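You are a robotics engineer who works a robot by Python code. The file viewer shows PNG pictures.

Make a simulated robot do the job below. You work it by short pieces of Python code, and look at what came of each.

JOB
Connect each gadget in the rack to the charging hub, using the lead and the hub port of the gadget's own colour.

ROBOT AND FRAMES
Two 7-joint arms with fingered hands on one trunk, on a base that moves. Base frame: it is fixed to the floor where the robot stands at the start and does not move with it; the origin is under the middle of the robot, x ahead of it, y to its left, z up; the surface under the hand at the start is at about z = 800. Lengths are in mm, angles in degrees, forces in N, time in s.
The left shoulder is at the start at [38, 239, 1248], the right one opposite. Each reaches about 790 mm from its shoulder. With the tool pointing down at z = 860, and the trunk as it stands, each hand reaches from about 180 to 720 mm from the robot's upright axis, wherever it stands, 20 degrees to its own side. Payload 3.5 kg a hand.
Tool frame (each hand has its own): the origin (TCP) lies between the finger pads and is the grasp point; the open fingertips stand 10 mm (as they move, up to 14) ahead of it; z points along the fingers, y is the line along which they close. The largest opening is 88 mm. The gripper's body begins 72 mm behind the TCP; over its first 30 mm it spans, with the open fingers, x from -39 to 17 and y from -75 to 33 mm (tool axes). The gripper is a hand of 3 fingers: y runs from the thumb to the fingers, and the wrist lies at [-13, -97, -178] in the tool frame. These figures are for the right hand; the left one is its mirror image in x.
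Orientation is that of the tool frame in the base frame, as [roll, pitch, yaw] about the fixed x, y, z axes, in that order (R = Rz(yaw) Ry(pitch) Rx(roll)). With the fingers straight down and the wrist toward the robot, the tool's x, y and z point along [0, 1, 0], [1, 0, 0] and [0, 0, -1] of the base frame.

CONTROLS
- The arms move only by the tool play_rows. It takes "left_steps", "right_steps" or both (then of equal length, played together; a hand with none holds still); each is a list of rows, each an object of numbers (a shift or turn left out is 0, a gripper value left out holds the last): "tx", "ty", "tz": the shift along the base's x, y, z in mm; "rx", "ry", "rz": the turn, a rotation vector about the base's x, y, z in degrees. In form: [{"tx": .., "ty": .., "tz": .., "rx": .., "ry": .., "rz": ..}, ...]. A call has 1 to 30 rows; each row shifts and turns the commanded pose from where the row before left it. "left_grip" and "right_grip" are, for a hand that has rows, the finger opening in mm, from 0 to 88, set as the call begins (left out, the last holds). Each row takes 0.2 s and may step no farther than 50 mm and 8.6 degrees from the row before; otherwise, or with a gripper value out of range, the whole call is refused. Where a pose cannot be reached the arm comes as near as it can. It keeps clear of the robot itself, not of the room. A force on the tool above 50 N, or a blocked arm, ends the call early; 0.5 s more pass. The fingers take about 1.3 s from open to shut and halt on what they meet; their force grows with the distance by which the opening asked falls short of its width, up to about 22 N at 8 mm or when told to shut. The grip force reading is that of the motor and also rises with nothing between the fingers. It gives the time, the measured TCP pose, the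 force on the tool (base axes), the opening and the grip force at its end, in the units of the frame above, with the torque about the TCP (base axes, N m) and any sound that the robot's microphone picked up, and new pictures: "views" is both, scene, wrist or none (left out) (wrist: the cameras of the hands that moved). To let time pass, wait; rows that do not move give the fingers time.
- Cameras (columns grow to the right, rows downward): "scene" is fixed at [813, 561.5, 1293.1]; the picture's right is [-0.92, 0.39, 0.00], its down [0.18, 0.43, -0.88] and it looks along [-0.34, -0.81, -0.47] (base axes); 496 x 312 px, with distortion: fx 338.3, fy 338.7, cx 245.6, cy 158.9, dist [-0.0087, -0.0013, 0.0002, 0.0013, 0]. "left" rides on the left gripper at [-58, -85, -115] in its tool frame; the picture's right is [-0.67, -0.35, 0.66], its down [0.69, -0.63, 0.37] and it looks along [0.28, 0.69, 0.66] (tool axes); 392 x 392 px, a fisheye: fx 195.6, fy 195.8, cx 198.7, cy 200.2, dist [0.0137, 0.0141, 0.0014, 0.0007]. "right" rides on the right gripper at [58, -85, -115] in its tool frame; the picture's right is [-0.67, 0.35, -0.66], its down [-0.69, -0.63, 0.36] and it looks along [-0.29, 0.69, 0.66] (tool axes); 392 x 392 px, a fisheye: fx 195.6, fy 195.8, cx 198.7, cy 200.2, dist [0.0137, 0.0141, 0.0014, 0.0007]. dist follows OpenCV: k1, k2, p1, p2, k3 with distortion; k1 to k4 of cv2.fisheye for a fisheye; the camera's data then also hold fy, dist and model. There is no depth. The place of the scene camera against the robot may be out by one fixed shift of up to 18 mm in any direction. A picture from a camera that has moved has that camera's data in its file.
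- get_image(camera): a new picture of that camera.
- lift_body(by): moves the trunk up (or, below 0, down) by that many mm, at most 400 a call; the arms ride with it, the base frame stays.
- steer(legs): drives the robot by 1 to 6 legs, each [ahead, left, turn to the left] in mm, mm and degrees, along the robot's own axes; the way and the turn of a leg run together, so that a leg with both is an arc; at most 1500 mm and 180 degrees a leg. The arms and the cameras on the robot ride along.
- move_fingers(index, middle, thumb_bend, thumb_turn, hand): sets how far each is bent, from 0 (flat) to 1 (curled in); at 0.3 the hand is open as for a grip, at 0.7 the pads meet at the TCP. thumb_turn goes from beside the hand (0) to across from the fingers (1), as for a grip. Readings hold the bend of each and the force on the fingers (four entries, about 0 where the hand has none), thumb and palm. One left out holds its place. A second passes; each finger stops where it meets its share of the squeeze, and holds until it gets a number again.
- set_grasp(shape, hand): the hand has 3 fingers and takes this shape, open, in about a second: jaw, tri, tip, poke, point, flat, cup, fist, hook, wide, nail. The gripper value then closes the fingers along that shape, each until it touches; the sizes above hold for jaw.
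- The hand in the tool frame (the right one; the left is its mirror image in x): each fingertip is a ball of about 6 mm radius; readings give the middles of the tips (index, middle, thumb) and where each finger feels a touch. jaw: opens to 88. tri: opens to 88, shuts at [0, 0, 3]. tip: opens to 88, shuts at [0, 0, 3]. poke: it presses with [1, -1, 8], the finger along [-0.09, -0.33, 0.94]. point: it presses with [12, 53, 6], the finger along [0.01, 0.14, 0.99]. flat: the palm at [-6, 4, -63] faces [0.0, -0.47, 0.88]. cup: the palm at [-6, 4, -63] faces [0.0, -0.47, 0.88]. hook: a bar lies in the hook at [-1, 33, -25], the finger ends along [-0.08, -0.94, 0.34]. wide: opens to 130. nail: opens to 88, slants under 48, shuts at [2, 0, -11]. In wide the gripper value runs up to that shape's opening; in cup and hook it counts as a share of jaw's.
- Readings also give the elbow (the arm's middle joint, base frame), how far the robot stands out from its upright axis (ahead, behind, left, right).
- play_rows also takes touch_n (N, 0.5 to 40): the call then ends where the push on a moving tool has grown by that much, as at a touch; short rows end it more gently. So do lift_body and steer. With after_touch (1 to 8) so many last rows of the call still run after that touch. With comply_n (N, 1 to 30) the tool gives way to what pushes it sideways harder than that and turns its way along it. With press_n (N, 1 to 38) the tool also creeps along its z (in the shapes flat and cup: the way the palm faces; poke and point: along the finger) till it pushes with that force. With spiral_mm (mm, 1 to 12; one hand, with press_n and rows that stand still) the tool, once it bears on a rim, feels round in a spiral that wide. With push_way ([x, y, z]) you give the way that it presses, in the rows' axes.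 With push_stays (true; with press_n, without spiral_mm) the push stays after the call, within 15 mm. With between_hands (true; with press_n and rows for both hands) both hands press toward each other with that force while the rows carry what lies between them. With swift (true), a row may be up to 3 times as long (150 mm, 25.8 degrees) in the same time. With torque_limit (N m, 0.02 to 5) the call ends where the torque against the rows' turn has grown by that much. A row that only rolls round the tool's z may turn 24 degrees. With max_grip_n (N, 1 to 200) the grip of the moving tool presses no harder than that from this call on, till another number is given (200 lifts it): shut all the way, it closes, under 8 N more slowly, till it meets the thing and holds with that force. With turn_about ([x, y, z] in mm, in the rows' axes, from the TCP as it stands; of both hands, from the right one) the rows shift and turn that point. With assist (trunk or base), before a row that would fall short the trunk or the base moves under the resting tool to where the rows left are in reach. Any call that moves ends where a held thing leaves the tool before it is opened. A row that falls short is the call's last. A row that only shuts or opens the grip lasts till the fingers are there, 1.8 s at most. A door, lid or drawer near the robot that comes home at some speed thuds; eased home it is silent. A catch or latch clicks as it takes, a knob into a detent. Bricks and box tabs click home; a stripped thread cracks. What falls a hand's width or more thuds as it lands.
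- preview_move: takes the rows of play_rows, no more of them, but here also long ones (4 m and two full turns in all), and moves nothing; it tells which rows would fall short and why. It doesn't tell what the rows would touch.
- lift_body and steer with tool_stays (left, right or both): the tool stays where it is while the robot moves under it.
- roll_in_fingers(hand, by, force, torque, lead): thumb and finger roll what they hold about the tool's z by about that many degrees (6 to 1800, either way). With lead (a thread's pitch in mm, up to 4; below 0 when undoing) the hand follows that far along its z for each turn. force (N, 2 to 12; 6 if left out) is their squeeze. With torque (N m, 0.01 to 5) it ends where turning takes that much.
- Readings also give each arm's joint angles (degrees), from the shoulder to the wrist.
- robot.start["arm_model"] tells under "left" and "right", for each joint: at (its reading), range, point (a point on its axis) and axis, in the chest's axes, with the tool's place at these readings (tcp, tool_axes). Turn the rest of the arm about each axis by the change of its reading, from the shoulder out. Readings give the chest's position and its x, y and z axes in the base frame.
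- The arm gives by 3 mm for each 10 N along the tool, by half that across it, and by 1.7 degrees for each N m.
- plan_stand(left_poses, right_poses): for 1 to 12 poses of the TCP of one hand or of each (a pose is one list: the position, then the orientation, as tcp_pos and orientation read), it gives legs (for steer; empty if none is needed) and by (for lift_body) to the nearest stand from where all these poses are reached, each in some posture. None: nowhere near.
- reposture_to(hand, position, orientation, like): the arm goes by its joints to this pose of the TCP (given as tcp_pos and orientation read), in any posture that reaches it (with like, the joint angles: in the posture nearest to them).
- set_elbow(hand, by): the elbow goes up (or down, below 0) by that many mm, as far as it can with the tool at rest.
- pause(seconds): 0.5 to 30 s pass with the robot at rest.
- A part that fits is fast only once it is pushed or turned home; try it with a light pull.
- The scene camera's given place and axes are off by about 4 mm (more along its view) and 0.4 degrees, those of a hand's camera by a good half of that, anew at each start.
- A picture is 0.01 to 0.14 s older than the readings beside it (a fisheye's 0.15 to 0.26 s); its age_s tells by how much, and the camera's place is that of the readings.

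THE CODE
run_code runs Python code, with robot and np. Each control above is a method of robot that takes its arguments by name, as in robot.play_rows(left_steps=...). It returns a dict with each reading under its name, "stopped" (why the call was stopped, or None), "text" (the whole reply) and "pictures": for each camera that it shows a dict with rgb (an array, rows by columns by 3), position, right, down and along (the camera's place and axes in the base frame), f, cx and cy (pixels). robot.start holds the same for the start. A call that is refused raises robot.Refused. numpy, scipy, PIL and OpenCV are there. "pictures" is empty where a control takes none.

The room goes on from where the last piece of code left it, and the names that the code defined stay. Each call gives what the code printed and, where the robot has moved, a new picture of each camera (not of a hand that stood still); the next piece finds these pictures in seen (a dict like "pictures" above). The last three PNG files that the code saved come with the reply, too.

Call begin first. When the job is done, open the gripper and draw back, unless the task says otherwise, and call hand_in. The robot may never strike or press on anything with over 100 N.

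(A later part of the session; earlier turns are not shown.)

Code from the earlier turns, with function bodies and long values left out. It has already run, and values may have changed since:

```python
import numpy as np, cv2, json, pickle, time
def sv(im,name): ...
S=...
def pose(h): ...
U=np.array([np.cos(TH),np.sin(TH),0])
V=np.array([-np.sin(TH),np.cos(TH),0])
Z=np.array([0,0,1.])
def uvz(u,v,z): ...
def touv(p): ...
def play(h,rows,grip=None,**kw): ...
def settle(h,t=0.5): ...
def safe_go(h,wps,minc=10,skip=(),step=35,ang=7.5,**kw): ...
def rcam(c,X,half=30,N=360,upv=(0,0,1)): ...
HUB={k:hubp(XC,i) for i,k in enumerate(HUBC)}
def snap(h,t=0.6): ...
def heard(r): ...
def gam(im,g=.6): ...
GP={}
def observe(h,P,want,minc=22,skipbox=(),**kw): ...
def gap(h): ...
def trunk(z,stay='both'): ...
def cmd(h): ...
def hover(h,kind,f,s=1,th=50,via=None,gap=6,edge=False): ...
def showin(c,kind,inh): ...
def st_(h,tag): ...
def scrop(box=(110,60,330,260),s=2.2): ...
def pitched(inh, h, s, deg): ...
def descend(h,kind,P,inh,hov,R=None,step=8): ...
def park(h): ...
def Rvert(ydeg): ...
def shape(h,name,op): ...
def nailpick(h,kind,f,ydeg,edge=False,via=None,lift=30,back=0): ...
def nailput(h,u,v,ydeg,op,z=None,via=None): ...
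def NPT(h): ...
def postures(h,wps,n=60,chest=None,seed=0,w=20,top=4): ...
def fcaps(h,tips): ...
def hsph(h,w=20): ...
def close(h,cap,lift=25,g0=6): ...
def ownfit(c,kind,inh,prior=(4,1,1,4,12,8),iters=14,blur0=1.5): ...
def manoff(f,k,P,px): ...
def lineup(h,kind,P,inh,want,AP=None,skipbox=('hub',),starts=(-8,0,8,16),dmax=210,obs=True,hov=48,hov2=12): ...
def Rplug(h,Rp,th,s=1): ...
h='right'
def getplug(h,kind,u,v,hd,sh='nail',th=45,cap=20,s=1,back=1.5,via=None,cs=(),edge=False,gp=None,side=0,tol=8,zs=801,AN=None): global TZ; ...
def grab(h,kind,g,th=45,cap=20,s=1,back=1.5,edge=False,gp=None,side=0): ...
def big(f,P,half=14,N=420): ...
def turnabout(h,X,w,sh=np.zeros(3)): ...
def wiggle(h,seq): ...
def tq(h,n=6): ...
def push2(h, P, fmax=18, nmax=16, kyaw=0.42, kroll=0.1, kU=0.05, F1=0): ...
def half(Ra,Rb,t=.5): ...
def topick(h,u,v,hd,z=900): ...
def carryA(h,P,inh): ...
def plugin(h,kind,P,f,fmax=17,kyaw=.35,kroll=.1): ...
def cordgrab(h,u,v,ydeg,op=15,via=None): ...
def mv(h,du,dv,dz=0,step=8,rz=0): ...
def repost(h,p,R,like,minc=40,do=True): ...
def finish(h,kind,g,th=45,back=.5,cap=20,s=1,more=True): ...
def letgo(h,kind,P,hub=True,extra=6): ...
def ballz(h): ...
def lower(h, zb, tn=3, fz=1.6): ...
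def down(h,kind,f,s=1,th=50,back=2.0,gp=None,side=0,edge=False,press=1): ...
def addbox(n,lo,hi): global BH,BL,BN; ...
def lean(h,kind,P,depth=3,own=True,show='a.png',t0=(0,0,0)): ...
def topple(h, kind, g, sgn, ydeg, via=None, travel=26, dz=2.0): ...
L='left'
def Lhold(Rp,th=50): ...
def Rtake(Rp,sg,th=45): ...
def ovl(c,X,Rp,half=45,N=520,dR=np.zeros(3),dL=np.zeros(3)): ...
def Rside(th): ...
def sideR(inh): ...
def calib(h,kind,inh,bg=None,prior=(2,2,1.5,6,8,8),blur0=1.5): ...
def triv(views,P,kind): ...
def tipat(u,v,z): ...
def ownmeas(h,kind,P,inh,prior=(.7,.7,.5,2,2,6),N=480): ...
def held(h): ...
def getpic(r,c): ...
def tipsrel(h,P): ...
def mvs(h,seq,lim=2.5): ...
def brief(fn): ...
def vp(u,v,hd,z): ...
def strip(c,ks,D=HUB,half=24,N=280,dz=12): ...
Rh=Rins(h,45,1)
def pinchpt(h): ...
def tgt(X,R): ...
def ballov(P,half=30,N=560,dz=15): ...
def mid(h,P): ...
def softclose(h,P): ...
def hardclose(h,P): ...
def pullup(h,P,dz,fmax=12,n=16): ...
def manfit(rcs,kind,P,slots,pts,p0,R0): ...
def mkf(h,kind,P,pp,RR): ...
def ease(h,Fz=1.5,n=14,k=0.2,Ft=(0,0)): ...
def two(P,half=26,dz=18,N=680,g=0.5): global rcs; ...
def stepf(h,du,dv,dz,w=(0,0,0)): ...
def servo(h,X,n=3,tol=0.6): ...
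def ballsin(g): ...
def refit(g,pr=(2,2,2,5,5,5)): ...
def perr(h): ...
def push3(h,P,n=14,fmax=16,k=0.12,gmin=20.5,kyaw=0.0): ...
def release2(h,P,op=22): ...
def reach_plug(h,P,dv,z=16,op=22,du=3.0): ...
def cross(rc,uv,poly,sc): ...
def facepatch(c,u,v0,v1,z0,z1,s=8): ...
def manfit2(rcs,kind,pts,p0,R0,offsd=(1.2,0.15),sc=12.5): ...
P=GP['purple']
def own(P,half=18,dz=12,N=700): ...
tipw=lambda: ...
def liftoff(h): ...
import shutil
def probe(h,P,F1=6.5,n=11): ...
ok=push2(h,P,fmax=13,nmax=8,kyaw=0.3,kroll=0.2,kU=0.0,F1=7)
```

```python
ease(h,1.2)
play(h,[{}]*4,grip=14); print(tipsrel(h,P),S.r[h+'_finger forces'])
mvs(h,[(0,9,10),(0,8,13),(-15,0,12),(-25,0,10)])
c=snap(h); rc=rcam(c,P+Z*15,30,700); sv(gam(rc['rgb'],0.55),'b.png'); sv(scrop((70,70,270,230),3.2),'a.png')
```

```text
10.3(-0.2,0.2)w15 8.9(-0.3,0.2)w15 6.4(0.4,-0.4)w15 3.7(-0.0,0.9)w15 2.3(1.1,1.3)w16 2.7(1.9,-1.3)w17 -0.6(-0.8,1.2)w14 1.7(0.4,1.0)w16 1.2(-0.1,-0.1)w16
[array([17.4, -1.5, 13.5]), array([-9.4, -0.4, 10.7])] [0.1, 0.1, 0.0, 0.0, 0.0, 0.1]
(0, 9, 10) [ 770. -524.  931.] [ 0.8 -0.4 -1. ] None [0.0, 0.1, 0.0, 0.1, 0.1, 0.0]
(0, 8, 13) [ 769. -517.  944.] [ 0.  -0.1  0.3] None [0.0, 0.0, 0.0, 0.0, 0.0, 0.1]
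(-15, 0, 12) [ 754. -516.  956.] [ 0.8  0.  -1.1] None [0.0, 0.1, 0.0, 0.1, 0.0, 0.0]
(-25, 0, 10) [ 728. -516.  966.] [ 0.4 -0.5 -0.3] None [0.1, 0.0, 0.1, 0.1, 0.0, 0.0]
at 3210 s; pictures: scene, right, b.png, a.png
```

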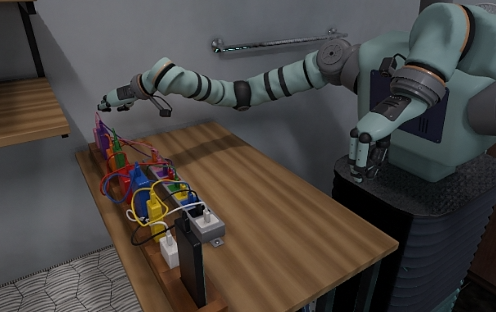

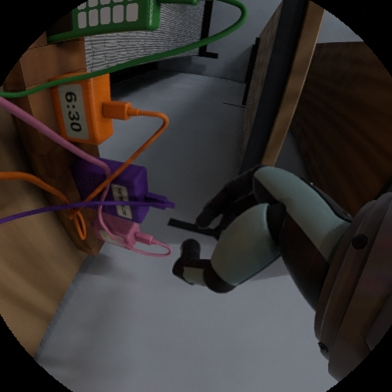

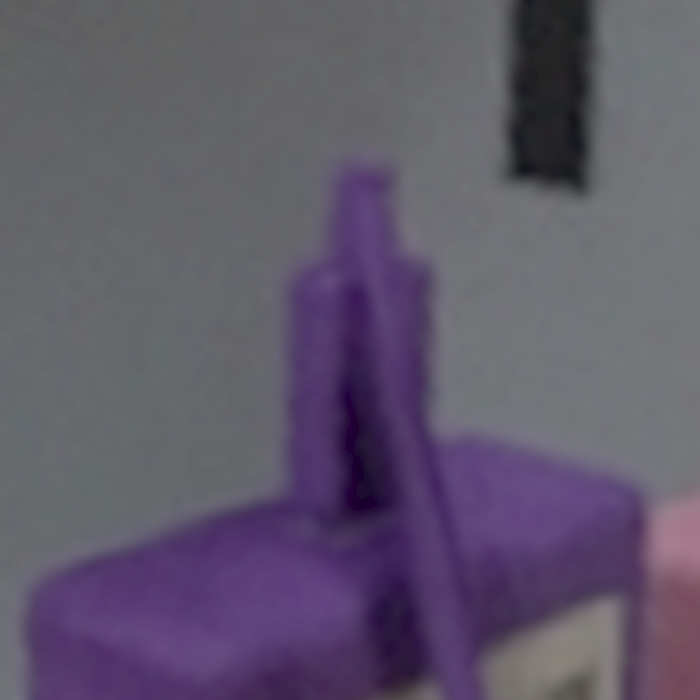

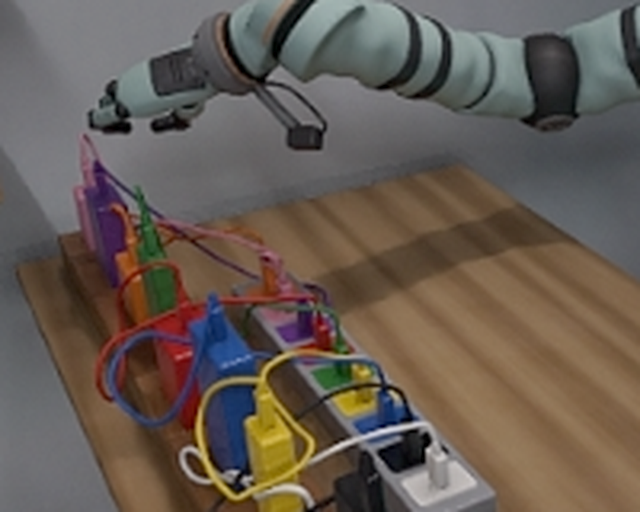

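```python
R0=cmd(h)[1]
wp=[(uvz(670,-490,990),R0),(uvz(620,-430,985),half(R0,Rh)),(uvz(590,-350,950),Rh)]
print(safe_go(h,wp,minc=15,step=25))
shape(h,'tip',23)
trunk(1160)
P=HUB['purple']
print(safe_go(h,[(tgt(P+uvz(-55,20,62),Rh),Rh)],minc=10,step=20))
print(S.r['right_joint angles'])
S.el=(.28,.48)
print(observe(L,P+V*20,(-.65,.65,.38),skipbox=('hub',),dmax=220))
two(P+V*10-U*10,half=60,dz=20,g=0.65)
```

```text
True
trunk None [89.7, 15.7, 1159.3]
True
[15.5, 48.4, 2.5, 103.0, 101.9, -72.0, -76.1]
view left True of 60 D 198 dir [-0.58  0.71  0.4 ] tcp [ 666. -263.  976.] (61.8, 'palm', 'o:f3')
True
[array([-46.3,  25.8,  62.4]), array([-46.9,  -8.8,  65.2])] 34.6 [0.0, 0.0, 0.0, 0.1, 0.1, 0.0] [-0.2  0.5 -0.5]
at 3225 s; pictures: scene, right, left, a.png
```

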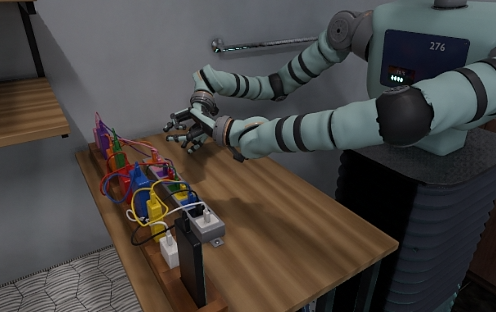

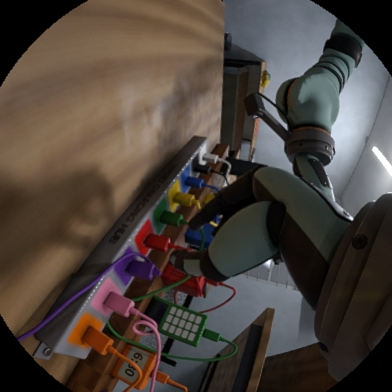

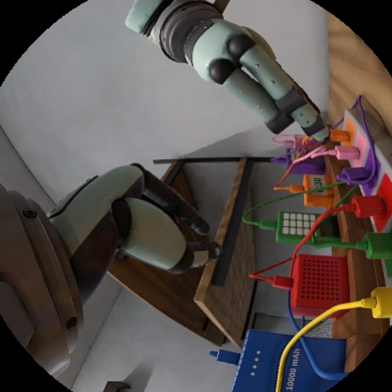

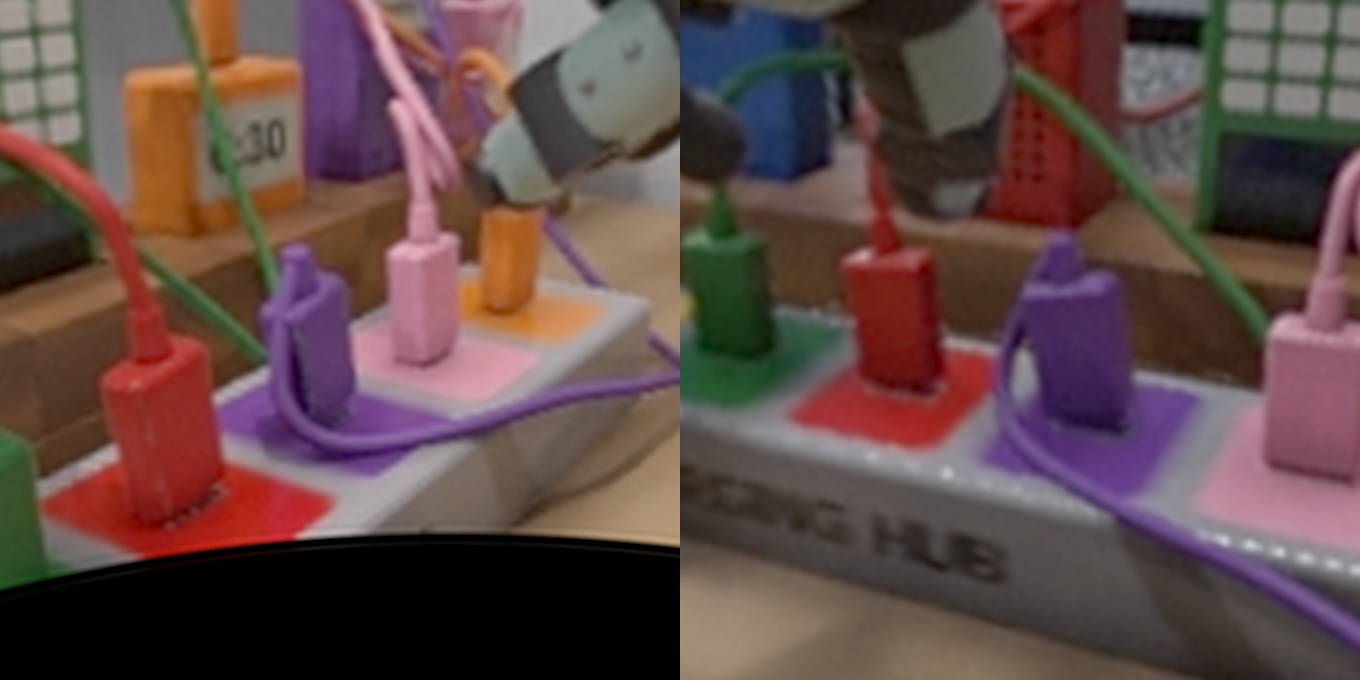

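```python
assert reach_plug(h,P,5.5,z=16,op=23,du=9.0)
stepf(h,0,-3.5,0); stepf(h,-3,0,0); stepf(h,-3,0,0)
two(P,half=26,dz=14,N=600,g=0.55)
```

```text
True [array([ 9.7, 21.4, 16.8]), array([  9. , -12.9,  18. ])] [1.8, 0.0, 0.1, 0.0, 0.1, 0.0] [-0.1 -1.2  0.7]
(0, -3.5, 0) [-0.6 -0.3  0.2] [ 9.   3.2 18.2] 36.6 
(-3, 0, 0) [0.1 0.1 0. ] [ 6.9  2.5 17. ] 36.6 
(-3, 0, 0) [ 0.5 -0.1 -0.7] [ 2.2  3.4 17.5] 36.6 
[array([ 2.5, 21.7, 16.9]), array([  1.9, -14.9,  18.2])] 36.6 [0.0, 0.0, 0.1, 0.0, 0.0, 0.1] [-0.6  1.  -0.5]
at 3234 s; pictures: scene, right, a.png
```

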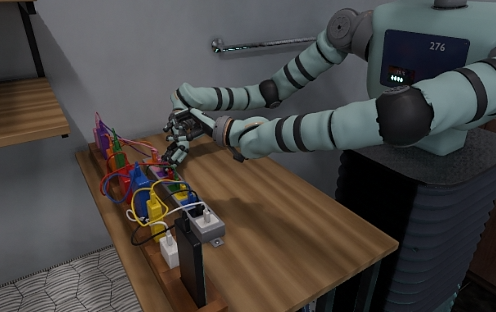

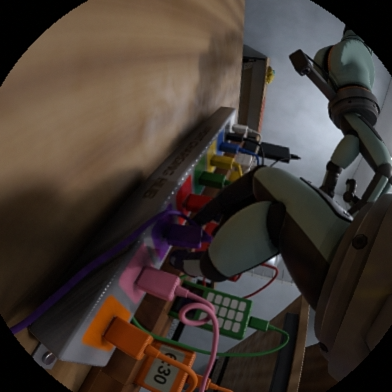

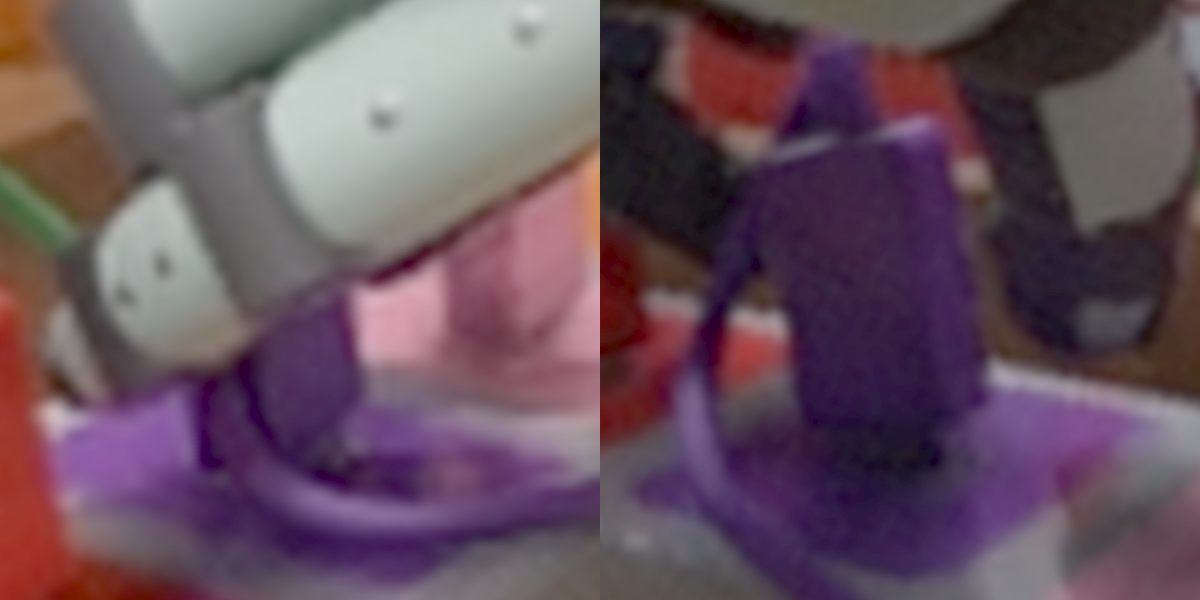

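```python
stepf(h,1,-1,0)
softclose(h,P)
play(h,[{}]*1,grip=0,max_grip_n=13); settle(h,0.6); print(gap(h),tipsrel(h,P))
assert gap(h)>21.5
for i in range(3):
    if mid(h,P)[1]<-0.2: break
    stepf(h,0,-1.2,0)
two(P,half=26,dz=14,N=600,g=0.55)
```

```text
(1, -1, 0) [0.1 0.7 0.1] [ 4.2  2.3 17.2] 36.6 
soft [array([ 5. , 14.6, 15.2]), array([  2.7, -11.3,  17.5])] 25.9 [6.1, 0.0, 0.0, 0.1, 6.5, 0.1] [-1.   1.9  0.9]
24.3 [array([ 4.1, 13.9, 16.4]), array([  3.3, -10.4,  17.4])]
(0, -1.2, 0) [-0.3  1.7  1.1] [ 3.   1.  16.9] 23.6 
(0, -1.2, 0) [-0.3  1.9 -0.2] [ 2.2  0.2 18.2] 23.6 
(0, -1.2, 0) [-0.4  2.6  0.6] [ 1.7 -2.2 16.4] 24.4 
[array([ 2.8,  9.9, 17.1]), array([  0.6, -14.5,  15.9])] 24.4 [13.1, 0.0, 0.1, 0.0, 11.6, 0.1] [0.3 2.4 0.9]
at 3241 s; pictures: scene, right, a.png
```

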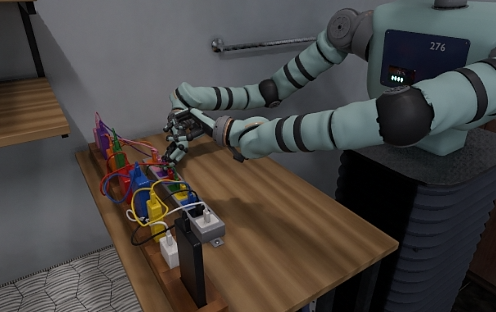

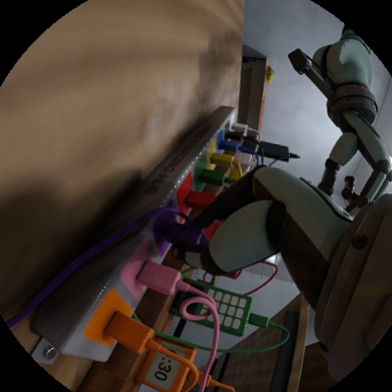

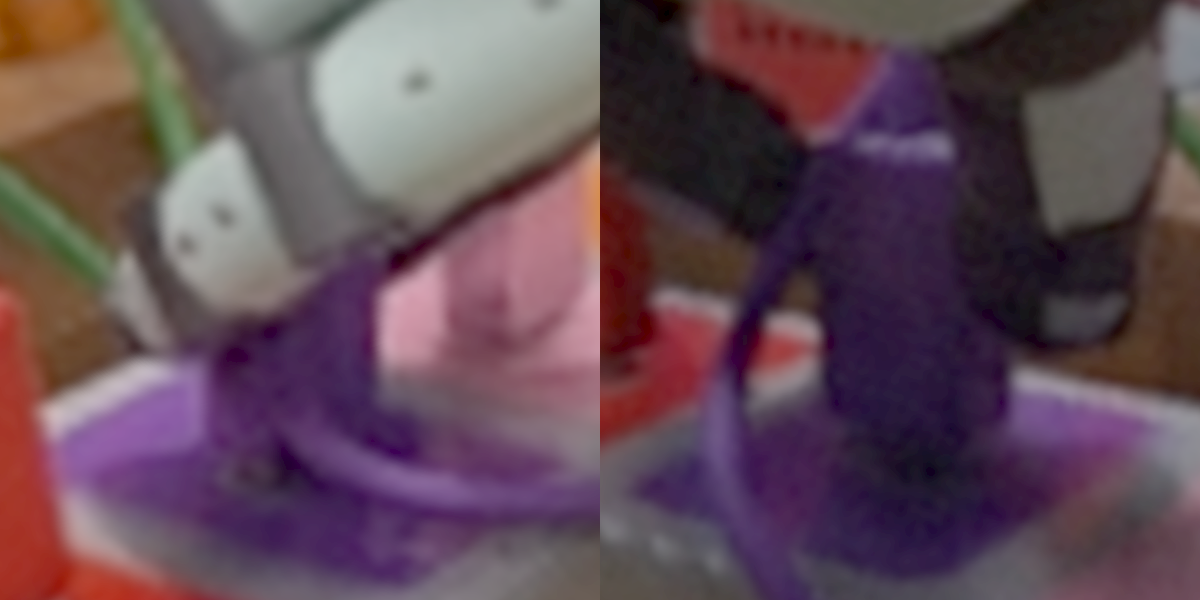

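```python
stepf(h,1.0,0.5,0)
hardclose(h,P); assert gap(h)>21
ok=push3(h,P,n=13,fmax=13,k=0.08)
two(P,half=22,dz=14,N=600,g=0.55)
```

```text
(1.0, 0.5, 0) [-1.6  0.7  0.4] [ 2.4 -0.2 17. ] 23.2 
hard [array([ 2.9, 10.2, 16.9]), array([  1.9, -12.7,  16.8])] 22.9 [20.9, 0.0, 0.0, 0.1, 20.9, 0.0] [-0.2  1.   0. ]
2(0,1)z17,w23 5(-1,2)z16,w23 5(-0,1)z15,w23 6(-0,2)z17,w23 6(0,1)z16,w23 8(-1,2)z15,w23 8(2,2)z15,w23 9(1,1)z14,w23 11(-0,0)z13,w23 13(0,-1)z12,w23 15(-0,-0)z11,w24
[array([ 4.7, 12. ,  9.7]), array([  3.8, -12.5,  12.5])] 24.5 [21.4, 0.0, 0.1, 0.0, 22.3, 0.1] [-0.3 -0.  12.3]
at 3252 s; pictures: scene, right, a.png
```

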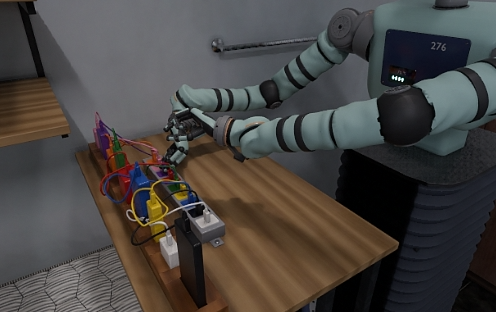

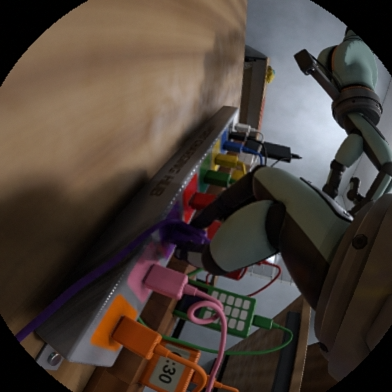

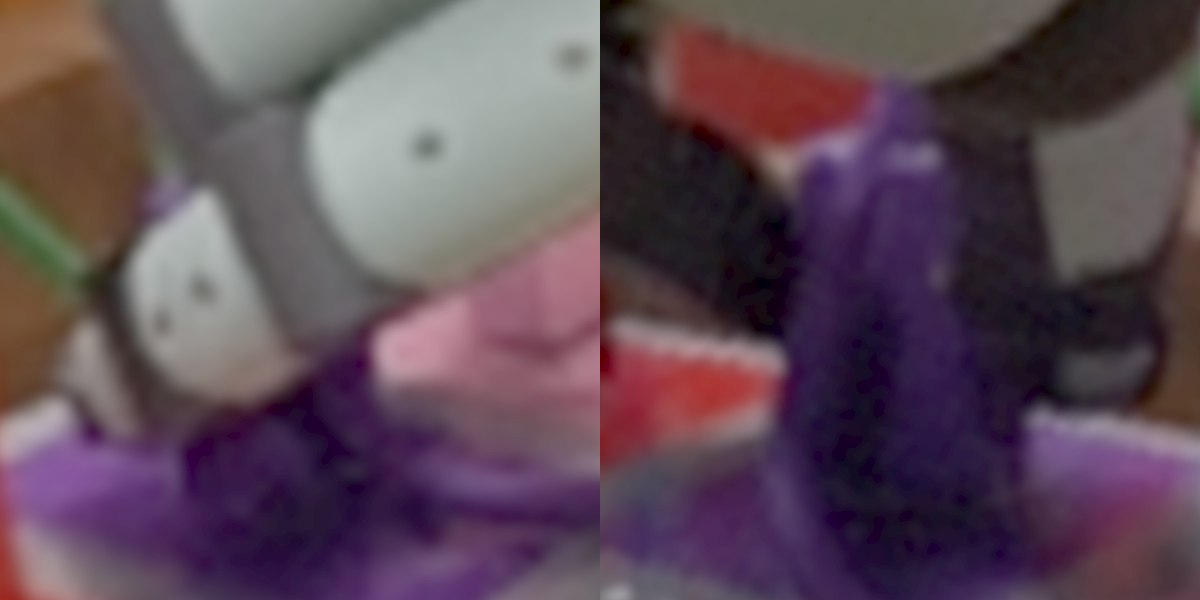

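```python
release2(h,P,op=22)
cL=snap(L); cR=snap(h,0)
sv(np.vstack([strip(cL,['red','purple','pink'],N=420,half=22),strip(cR,['red','purple','pink'],N=420,half=22)]),'a.png')
```

```text
12.5(0.4,-1.3)w24 12.5(1.3,-0.2)w24 10.0(0.2,-1.8)w22 7.9(-1.9,0.2)w22 5.2(-0.4,-0.1)w23 3.1(-0.5,0.9)w23 2.4(0.5,-0.6)w24 2.7(-1.7,-0.3)w23 0.9(-1.2,1.0)w23 1.3(0.0,-0.4)w23
open [array([ 4.9, 16.9, 12.5]), array([  4.4, -18. ,  13.7])] [0.0, 0.0, 0.1, 0.0, 0.3, 0.0]
at 3268 s; pictures: scene, right, a.png
```

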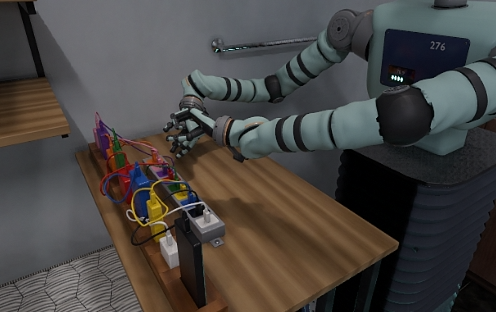

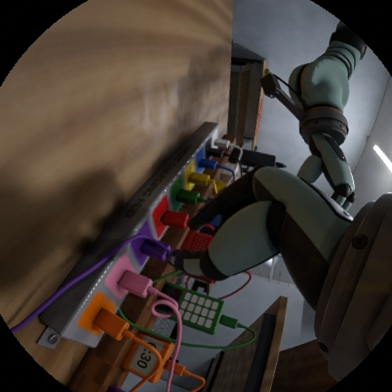

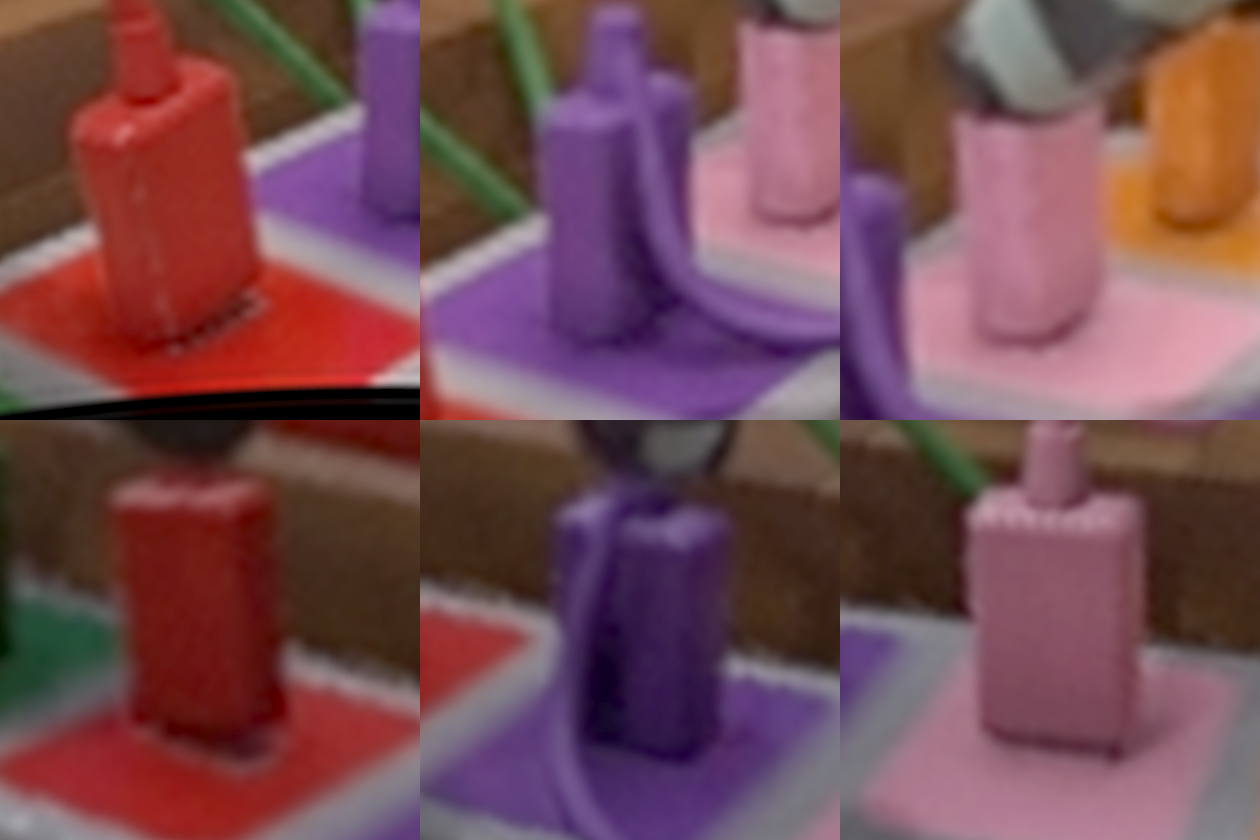

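```python
P=HUB['red']
print(safe_go(L,[(pose(L)[0]+V*40+Z*3,pose(L)[1])],minc=10))
assert reach_plug(h,P,1.8,z=17,op=22,du=2.8)
softclose(h,P)
play(h,[{}]*1,grip=0,max_grip_n=13); settle(h,0.6); print(gap(h),tipsrel(h,P))
assert gap(h)>21.5
for i in range(3):
    if mid(h,P)[1]<0.1: break
    stepf(h,0,-1.0,0)
two(P,half=22,dz=14,N=600,g=0.6)
```

```text
True
True [array([ 3.5, 19.3, 17. ]), array([  3.3, -15.6,  18.2])] [0.0, 0.0, 0.0, 0.0, 0.0, 0.0] [-1.1 -0.3  0. ]
soft [array([ 3.6, 13.7, 16.6]), array([  3.3, -11.7,  17.7])] 25.4 [7.9, 0.1, 0.0, 0.0, 7.2, 0.1] [0.2 0.8 0.6]
24.5 [array([ 2.6, 13.2, 16.5]), array([  2.1, -11.3,  18.9])]
(0, -1.0, 0) [-1.5  0.4 -0.6] [ 2.4  0.7 17.7] 24.5 
(0, -1.0, 0) [-0.3  1.2 -0.3] [ 2.9 -0.5 18. ] 24.0 
[array([ 3.9, 11.4, 18.3]), array([  2.1, -12.7,  17.8])] 24.0 [13.4, 0.0, 0.1, 0.1, 12.4, 0.0] [ 0.1  0.8 -0.4]
at 3279 s; pictures: scene, right, left, a.png
```

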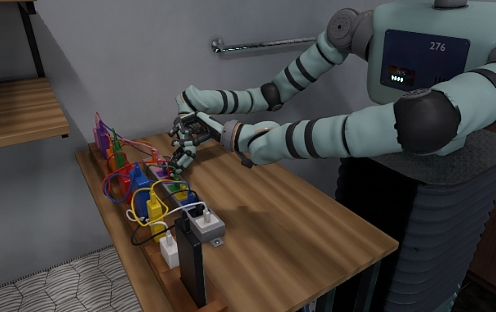

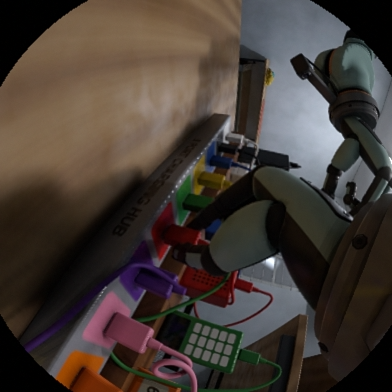

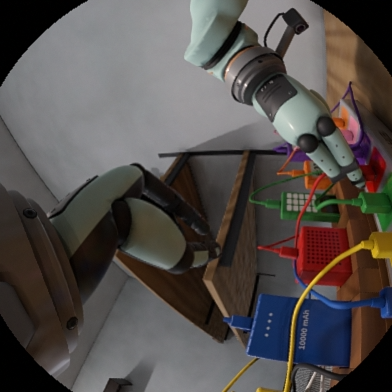

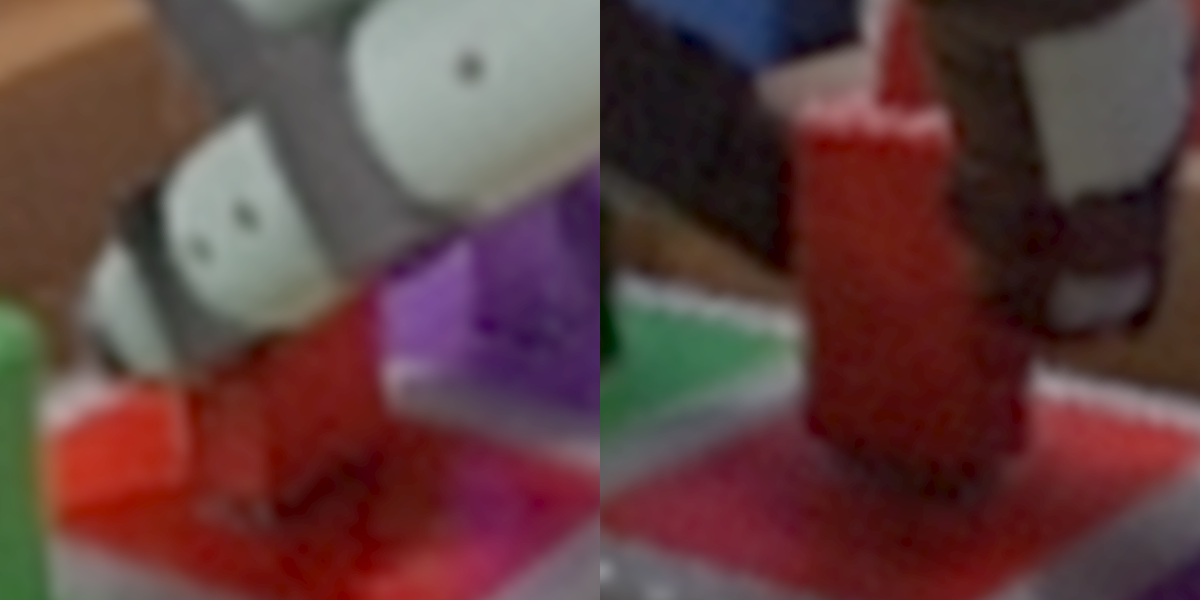

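```python
hardclose(h,P); assert gap(h)>21
ok=push3(h,P,n=12,fmax=12.5,k=0.08)
release2(h,P,op=22)
cL=snap(L); cR=snap(h,0)
sv(np.vstack([strip(cL,['green','red','purple'],N=420,half=22),strip(cR,['green','red','purple'],N=420,half=22)]),'a.png')
```

```text
hard [array([ 3.9, 11.4, 18.2]), array([  1.5, -11.5,  17.6])] 22.8 [22.0, 0.0, 0.1, 0.0, 21.3, 0.0] [-0.4 -0.1 -0.4]
2(-1,1)z18,w23 5(-0,1)z15,w23 5(0,2)z14,w23 7(-0,2)z16,w23 7(1,1)z16,w23 8(1,2)z14,w23 9(-1,1)z14,w23 11(-0,1)z15,w22 13(1,1)z15,w22
14.0(-1.1,0.7)w22 11.2(1.0,0.3)w22 9.7(-1.4,0.3)w23 7.1(0.1,0.1)w23 5.8(-0.5,-0.7)w23 3.8(0.6,-0.0)w23 3.6(0.4,0.1)w23 1.2(-0.2,-0.5)w23
open [array([ 4.1, 17.5, 15.3]), array([  2.9, -17.3,  16.1])] [0.0, 0.0, 0.0, 0.0, 0.1, 0.1]
at 3301 s; pictures: scene, right, a.png
```

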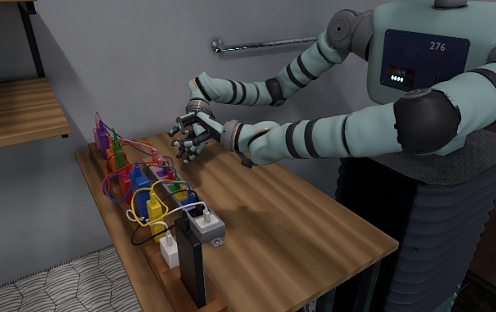

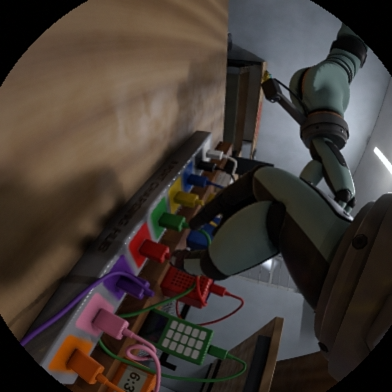

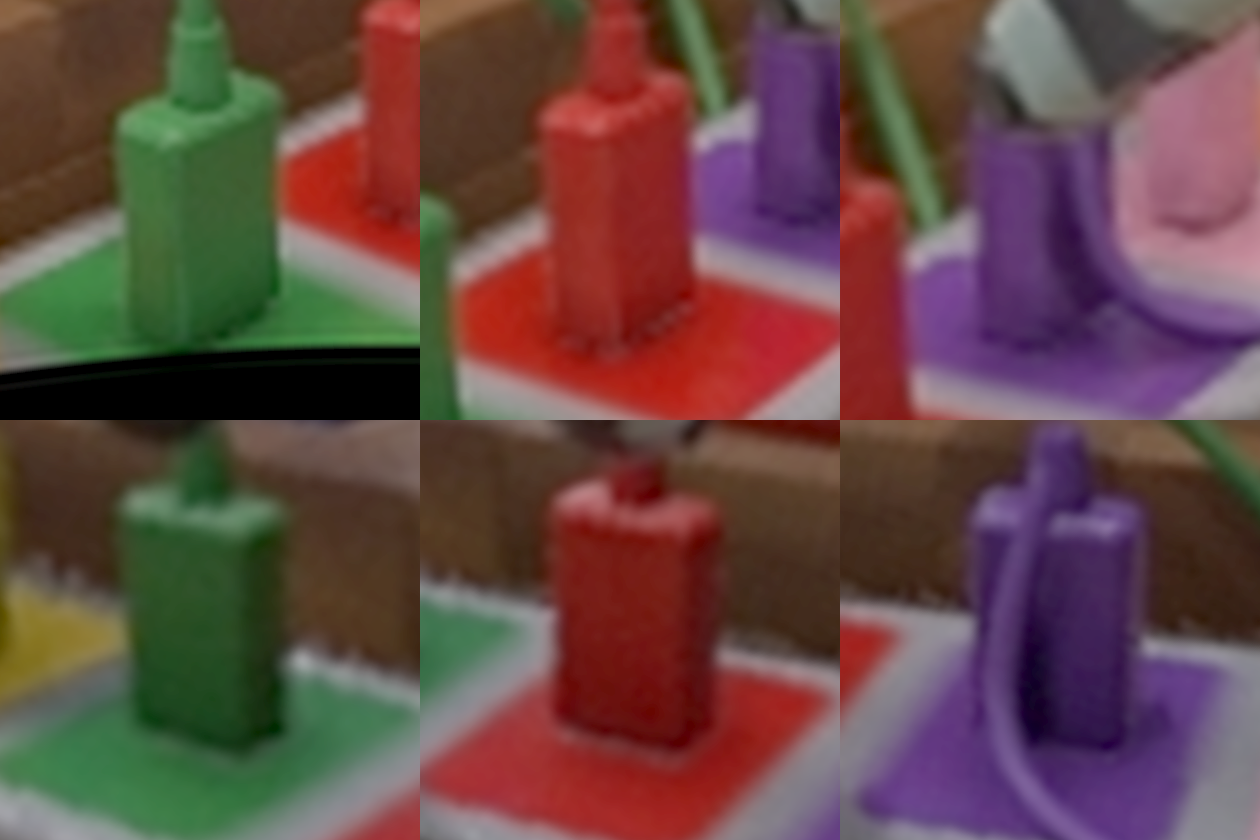

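```python
mv(h,-50,-20,50,step=20)
print(safe_go(h,[(uvz(540,-430,960),Rh)],minc=15,step=25))
print({k:np.round(touv(v)) for k,v in GP.items()})
S.el=(.05,.3)
order=sorted(GP,key=lambda k:-touv(GP[k])[1]); print(order)
views={}
for k in ('green','blue','white'):
    ok=observe(L,GP[k],(-.93,.3,.17),skipbox=(k+'G',k+'P'),dmin=140,dmax=250,minc=30)
    views[k]=snap(L)
rows=[]
for k,ks in (('white',order[0:3]),('blue',order[2:5]),('green',order[4:7])):
    rows.append(strip(views[k],ks,D=GP,half=24,N=400,dz=12))
sv(np.vstack(rows),'a.png')
```

```text
True
{'black': array([764.,  50., 962.]), 'white': array([763., -40., 871.]), 'yellow': array([ 763., -109.,  917.]), 'blue': array([ 764., -186.,  937.]), 'red': array([ 764., -277.,  897.]), 'green': array([ 764., -359.,  924.]), 'orange': array([ 765., -439.,  882.]), 'purple': array([ 765., -523.,  912.]), 'pink': array([ 765., -597.,  892.])}
['black', 'white', 'yellow', 'blue', 'red', 'green', 'orange', 'purple', 'pink']
view left True of 60 D 227 dir [-0.82  0.56  0.1 ] tcp [ 692. -296. 1039.] (94.3, 'tipT', 'blueP')
view left True of 61 D 148 dir [-0.7   0.66  0.29] tcp [ 796. -153. 1021.] (51.6, 'tipT', 'blueP')
view left True of 60 D 174 dir [-0.96  0.29  0.05] tcp [695. -52. 992.] (56.0, 'th1', 'yellowP')
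at 3314 s; pictures: scene, right, left, a.png
```

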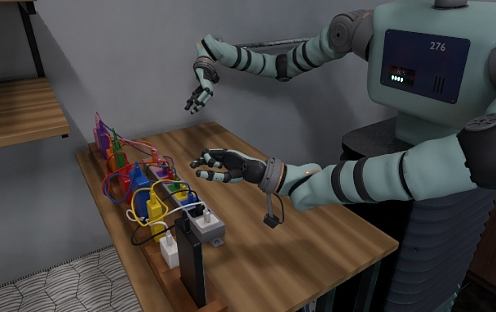

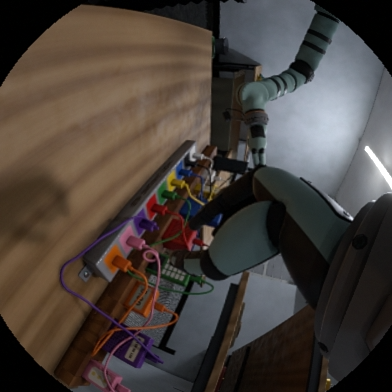

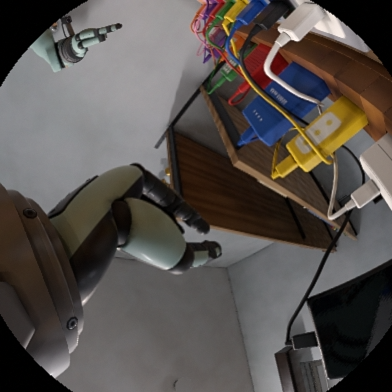

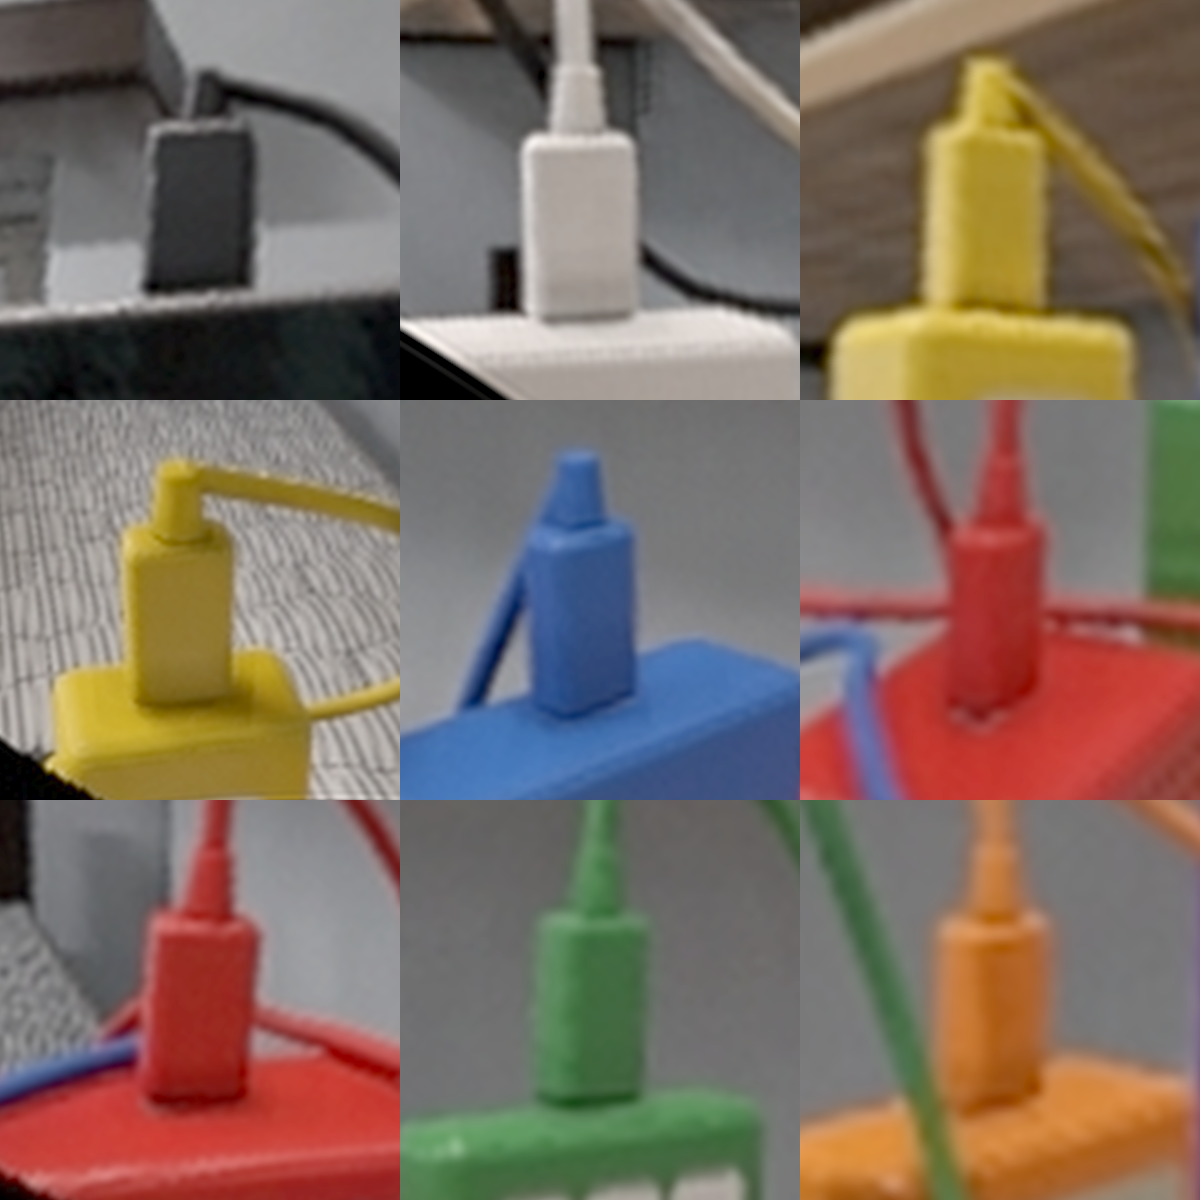

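```python
print(touv(pose(L)[0]), touv(pose(h)[0]))
print({k:np.round(touv(v),0) for k,v in GP.items()})
print({k:np.round(touv(v),0) for k,v in HUB.items()})
```

```text
[695.26 -52.2  991.7 ] [ 540.05 -429.08  959.2 ]
{'black': array([764.,  50., 962.]), 'white': array([763., -40., 871.]), 'yellow': array([ 763., -109.,  917.]), 'blue': array([ 764., -186.,  937.]), 'red': array([ 764., -277.,  897.]), 'green': array([ 764., -359.,  924.]), 'orange': array([ 765., -439.,  882.]), 'purple': array([ 765., -523.,  912.]), 'pink': array([ 765., -597.,  892.])}
{'white': array([ 659., -105.,  832.]), 'black': array([ 659., -145.,  832.]), 'blue': array([ 659., -185.,  832.]), 'yellow': array([ 659., -225.,  832.]), 'green': array([ 659., -265.,  832.]), 'red': array([ 660., -305.,  832.]), 'purple': array([ 660., -345.,  832.]), 'pink': array([ 660., -385.,  832.]), 'orange': array([ 660., -425.,  832.])}
at 3314 s; pictures: none, as the robot has not moved
```

```python
c=snap(L)
from PIL import Image
im=strip(c,['black','white','yellow'],D=GP,half=40,N=360,dz=5)
Image.fromarray(im.astype(np.uint8)).save('a.png')
Image.fromarray(c['rgb']).resize((784,784)).save('b.png')
print(touv(c['position']), S.el if hasattr(S,'el') else None)
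```

```text
[598.55  11.43 892.32] (0.05, 0.3)
at 3314 s; pictures: scene, a.png, b.png
```

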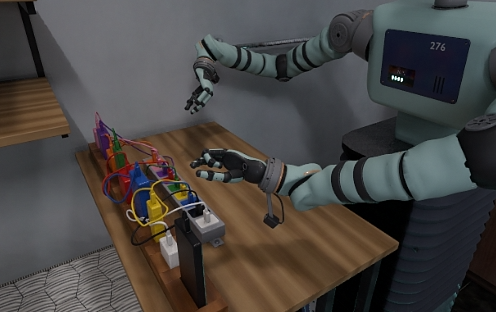

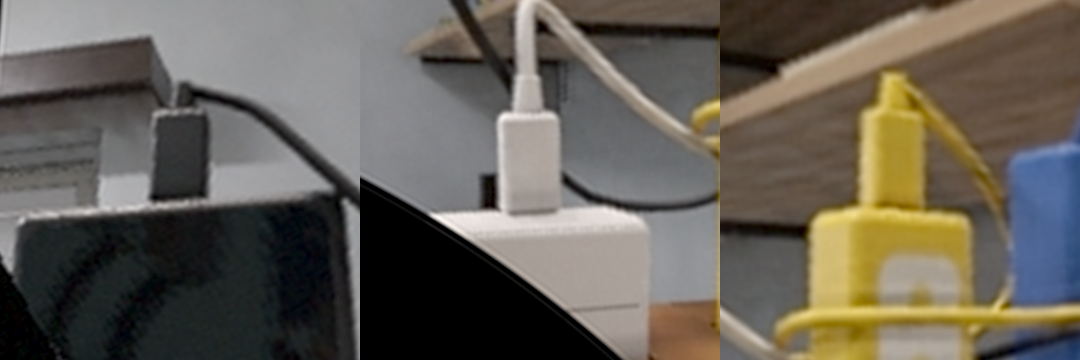

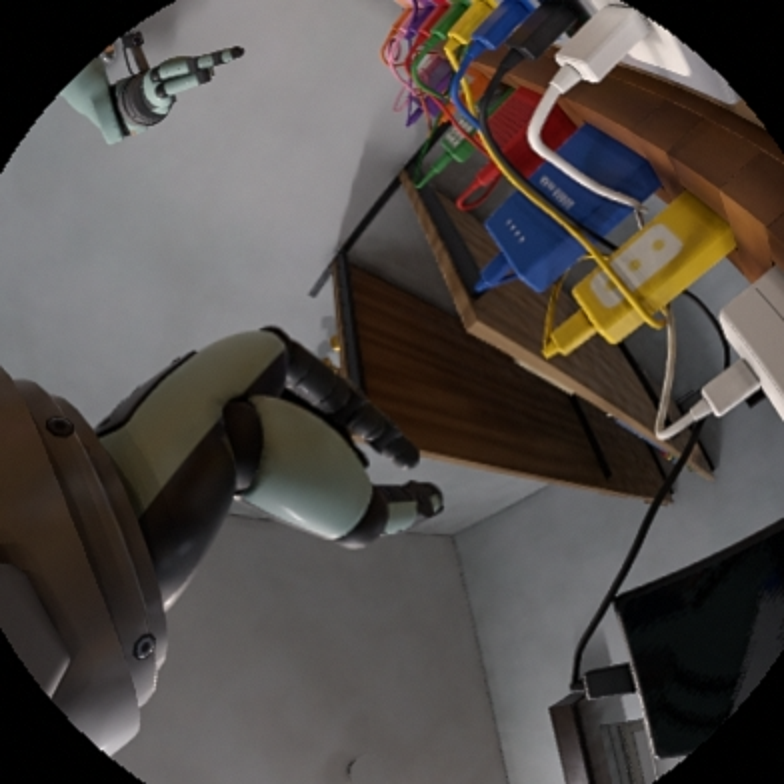

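```python
p,R=pose(L)
r=safe_go(L,[(p+Z*90,R)])
c=snap(L)
print(touv(pose(L)[0]),touv(c['position']))
im=strip(c,['black','white','yellow'],D=GP,half=30,N=360,dz=5)
Image.fromarray(im.astype(np.uint8)).save('a.png')
```

```text
[ 696.52  -52.52 1080.4 ] [598.58  12.06 980.75]
at 3316 s; pictures: scene, left, a.png
```

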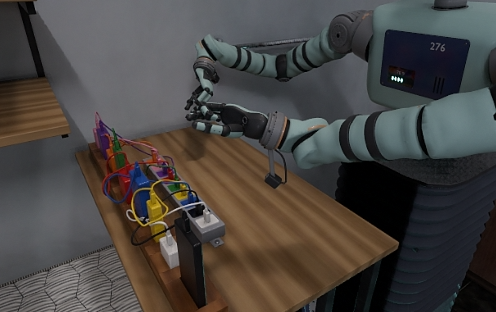

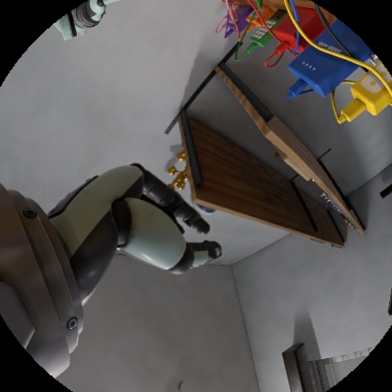

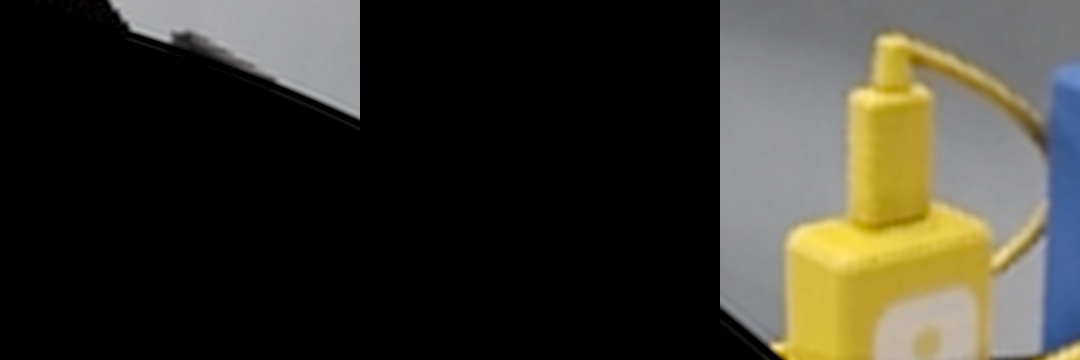

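```python
from scipy.spatial.transform import Rotation as Rot_
p,R=pose(L)
print(type(R))
cp=np.array(c['position']); al=np.array(c['along']); d=GP['black']-cp; d/=np.linalg.norm(d)
ax=np.cross(al,d); ang=np.degrees(np.arccos(al@d)); print(ang, ax/np.linalg.norm(ax))
Q=Rot_.from_rotvec(ax/np.linalg.norm(ax)*np.radians(20))
Qm=Q.as_matrix()
R2=Qm@R if isinstance(R,np.ndarray) else Q*R
p2=cp+Qm@(p-cp)+Z*10
print(touv(p2))
r=safe_go(L,[(p2,R2)])
c=snap(L)
print(touv(pose(L)[0]),touv(c['position']))
im=strip(c,['black','white','yellow'],D=GP,half=30,N=360,dz=5)
Image.fromarray(im.astype(np.uint8)).save('a.png')
```

```text
<class 'numpy.ndarray'>
68.6849088238477 [-0.18  0.65  0.74]
[ 729.74  -20.69 1064.36]
[ 728.95  -21.08 1063.7 ] [599.07  11.22 989.83]
at 3317 s; pictures: scene, left, a.png
```

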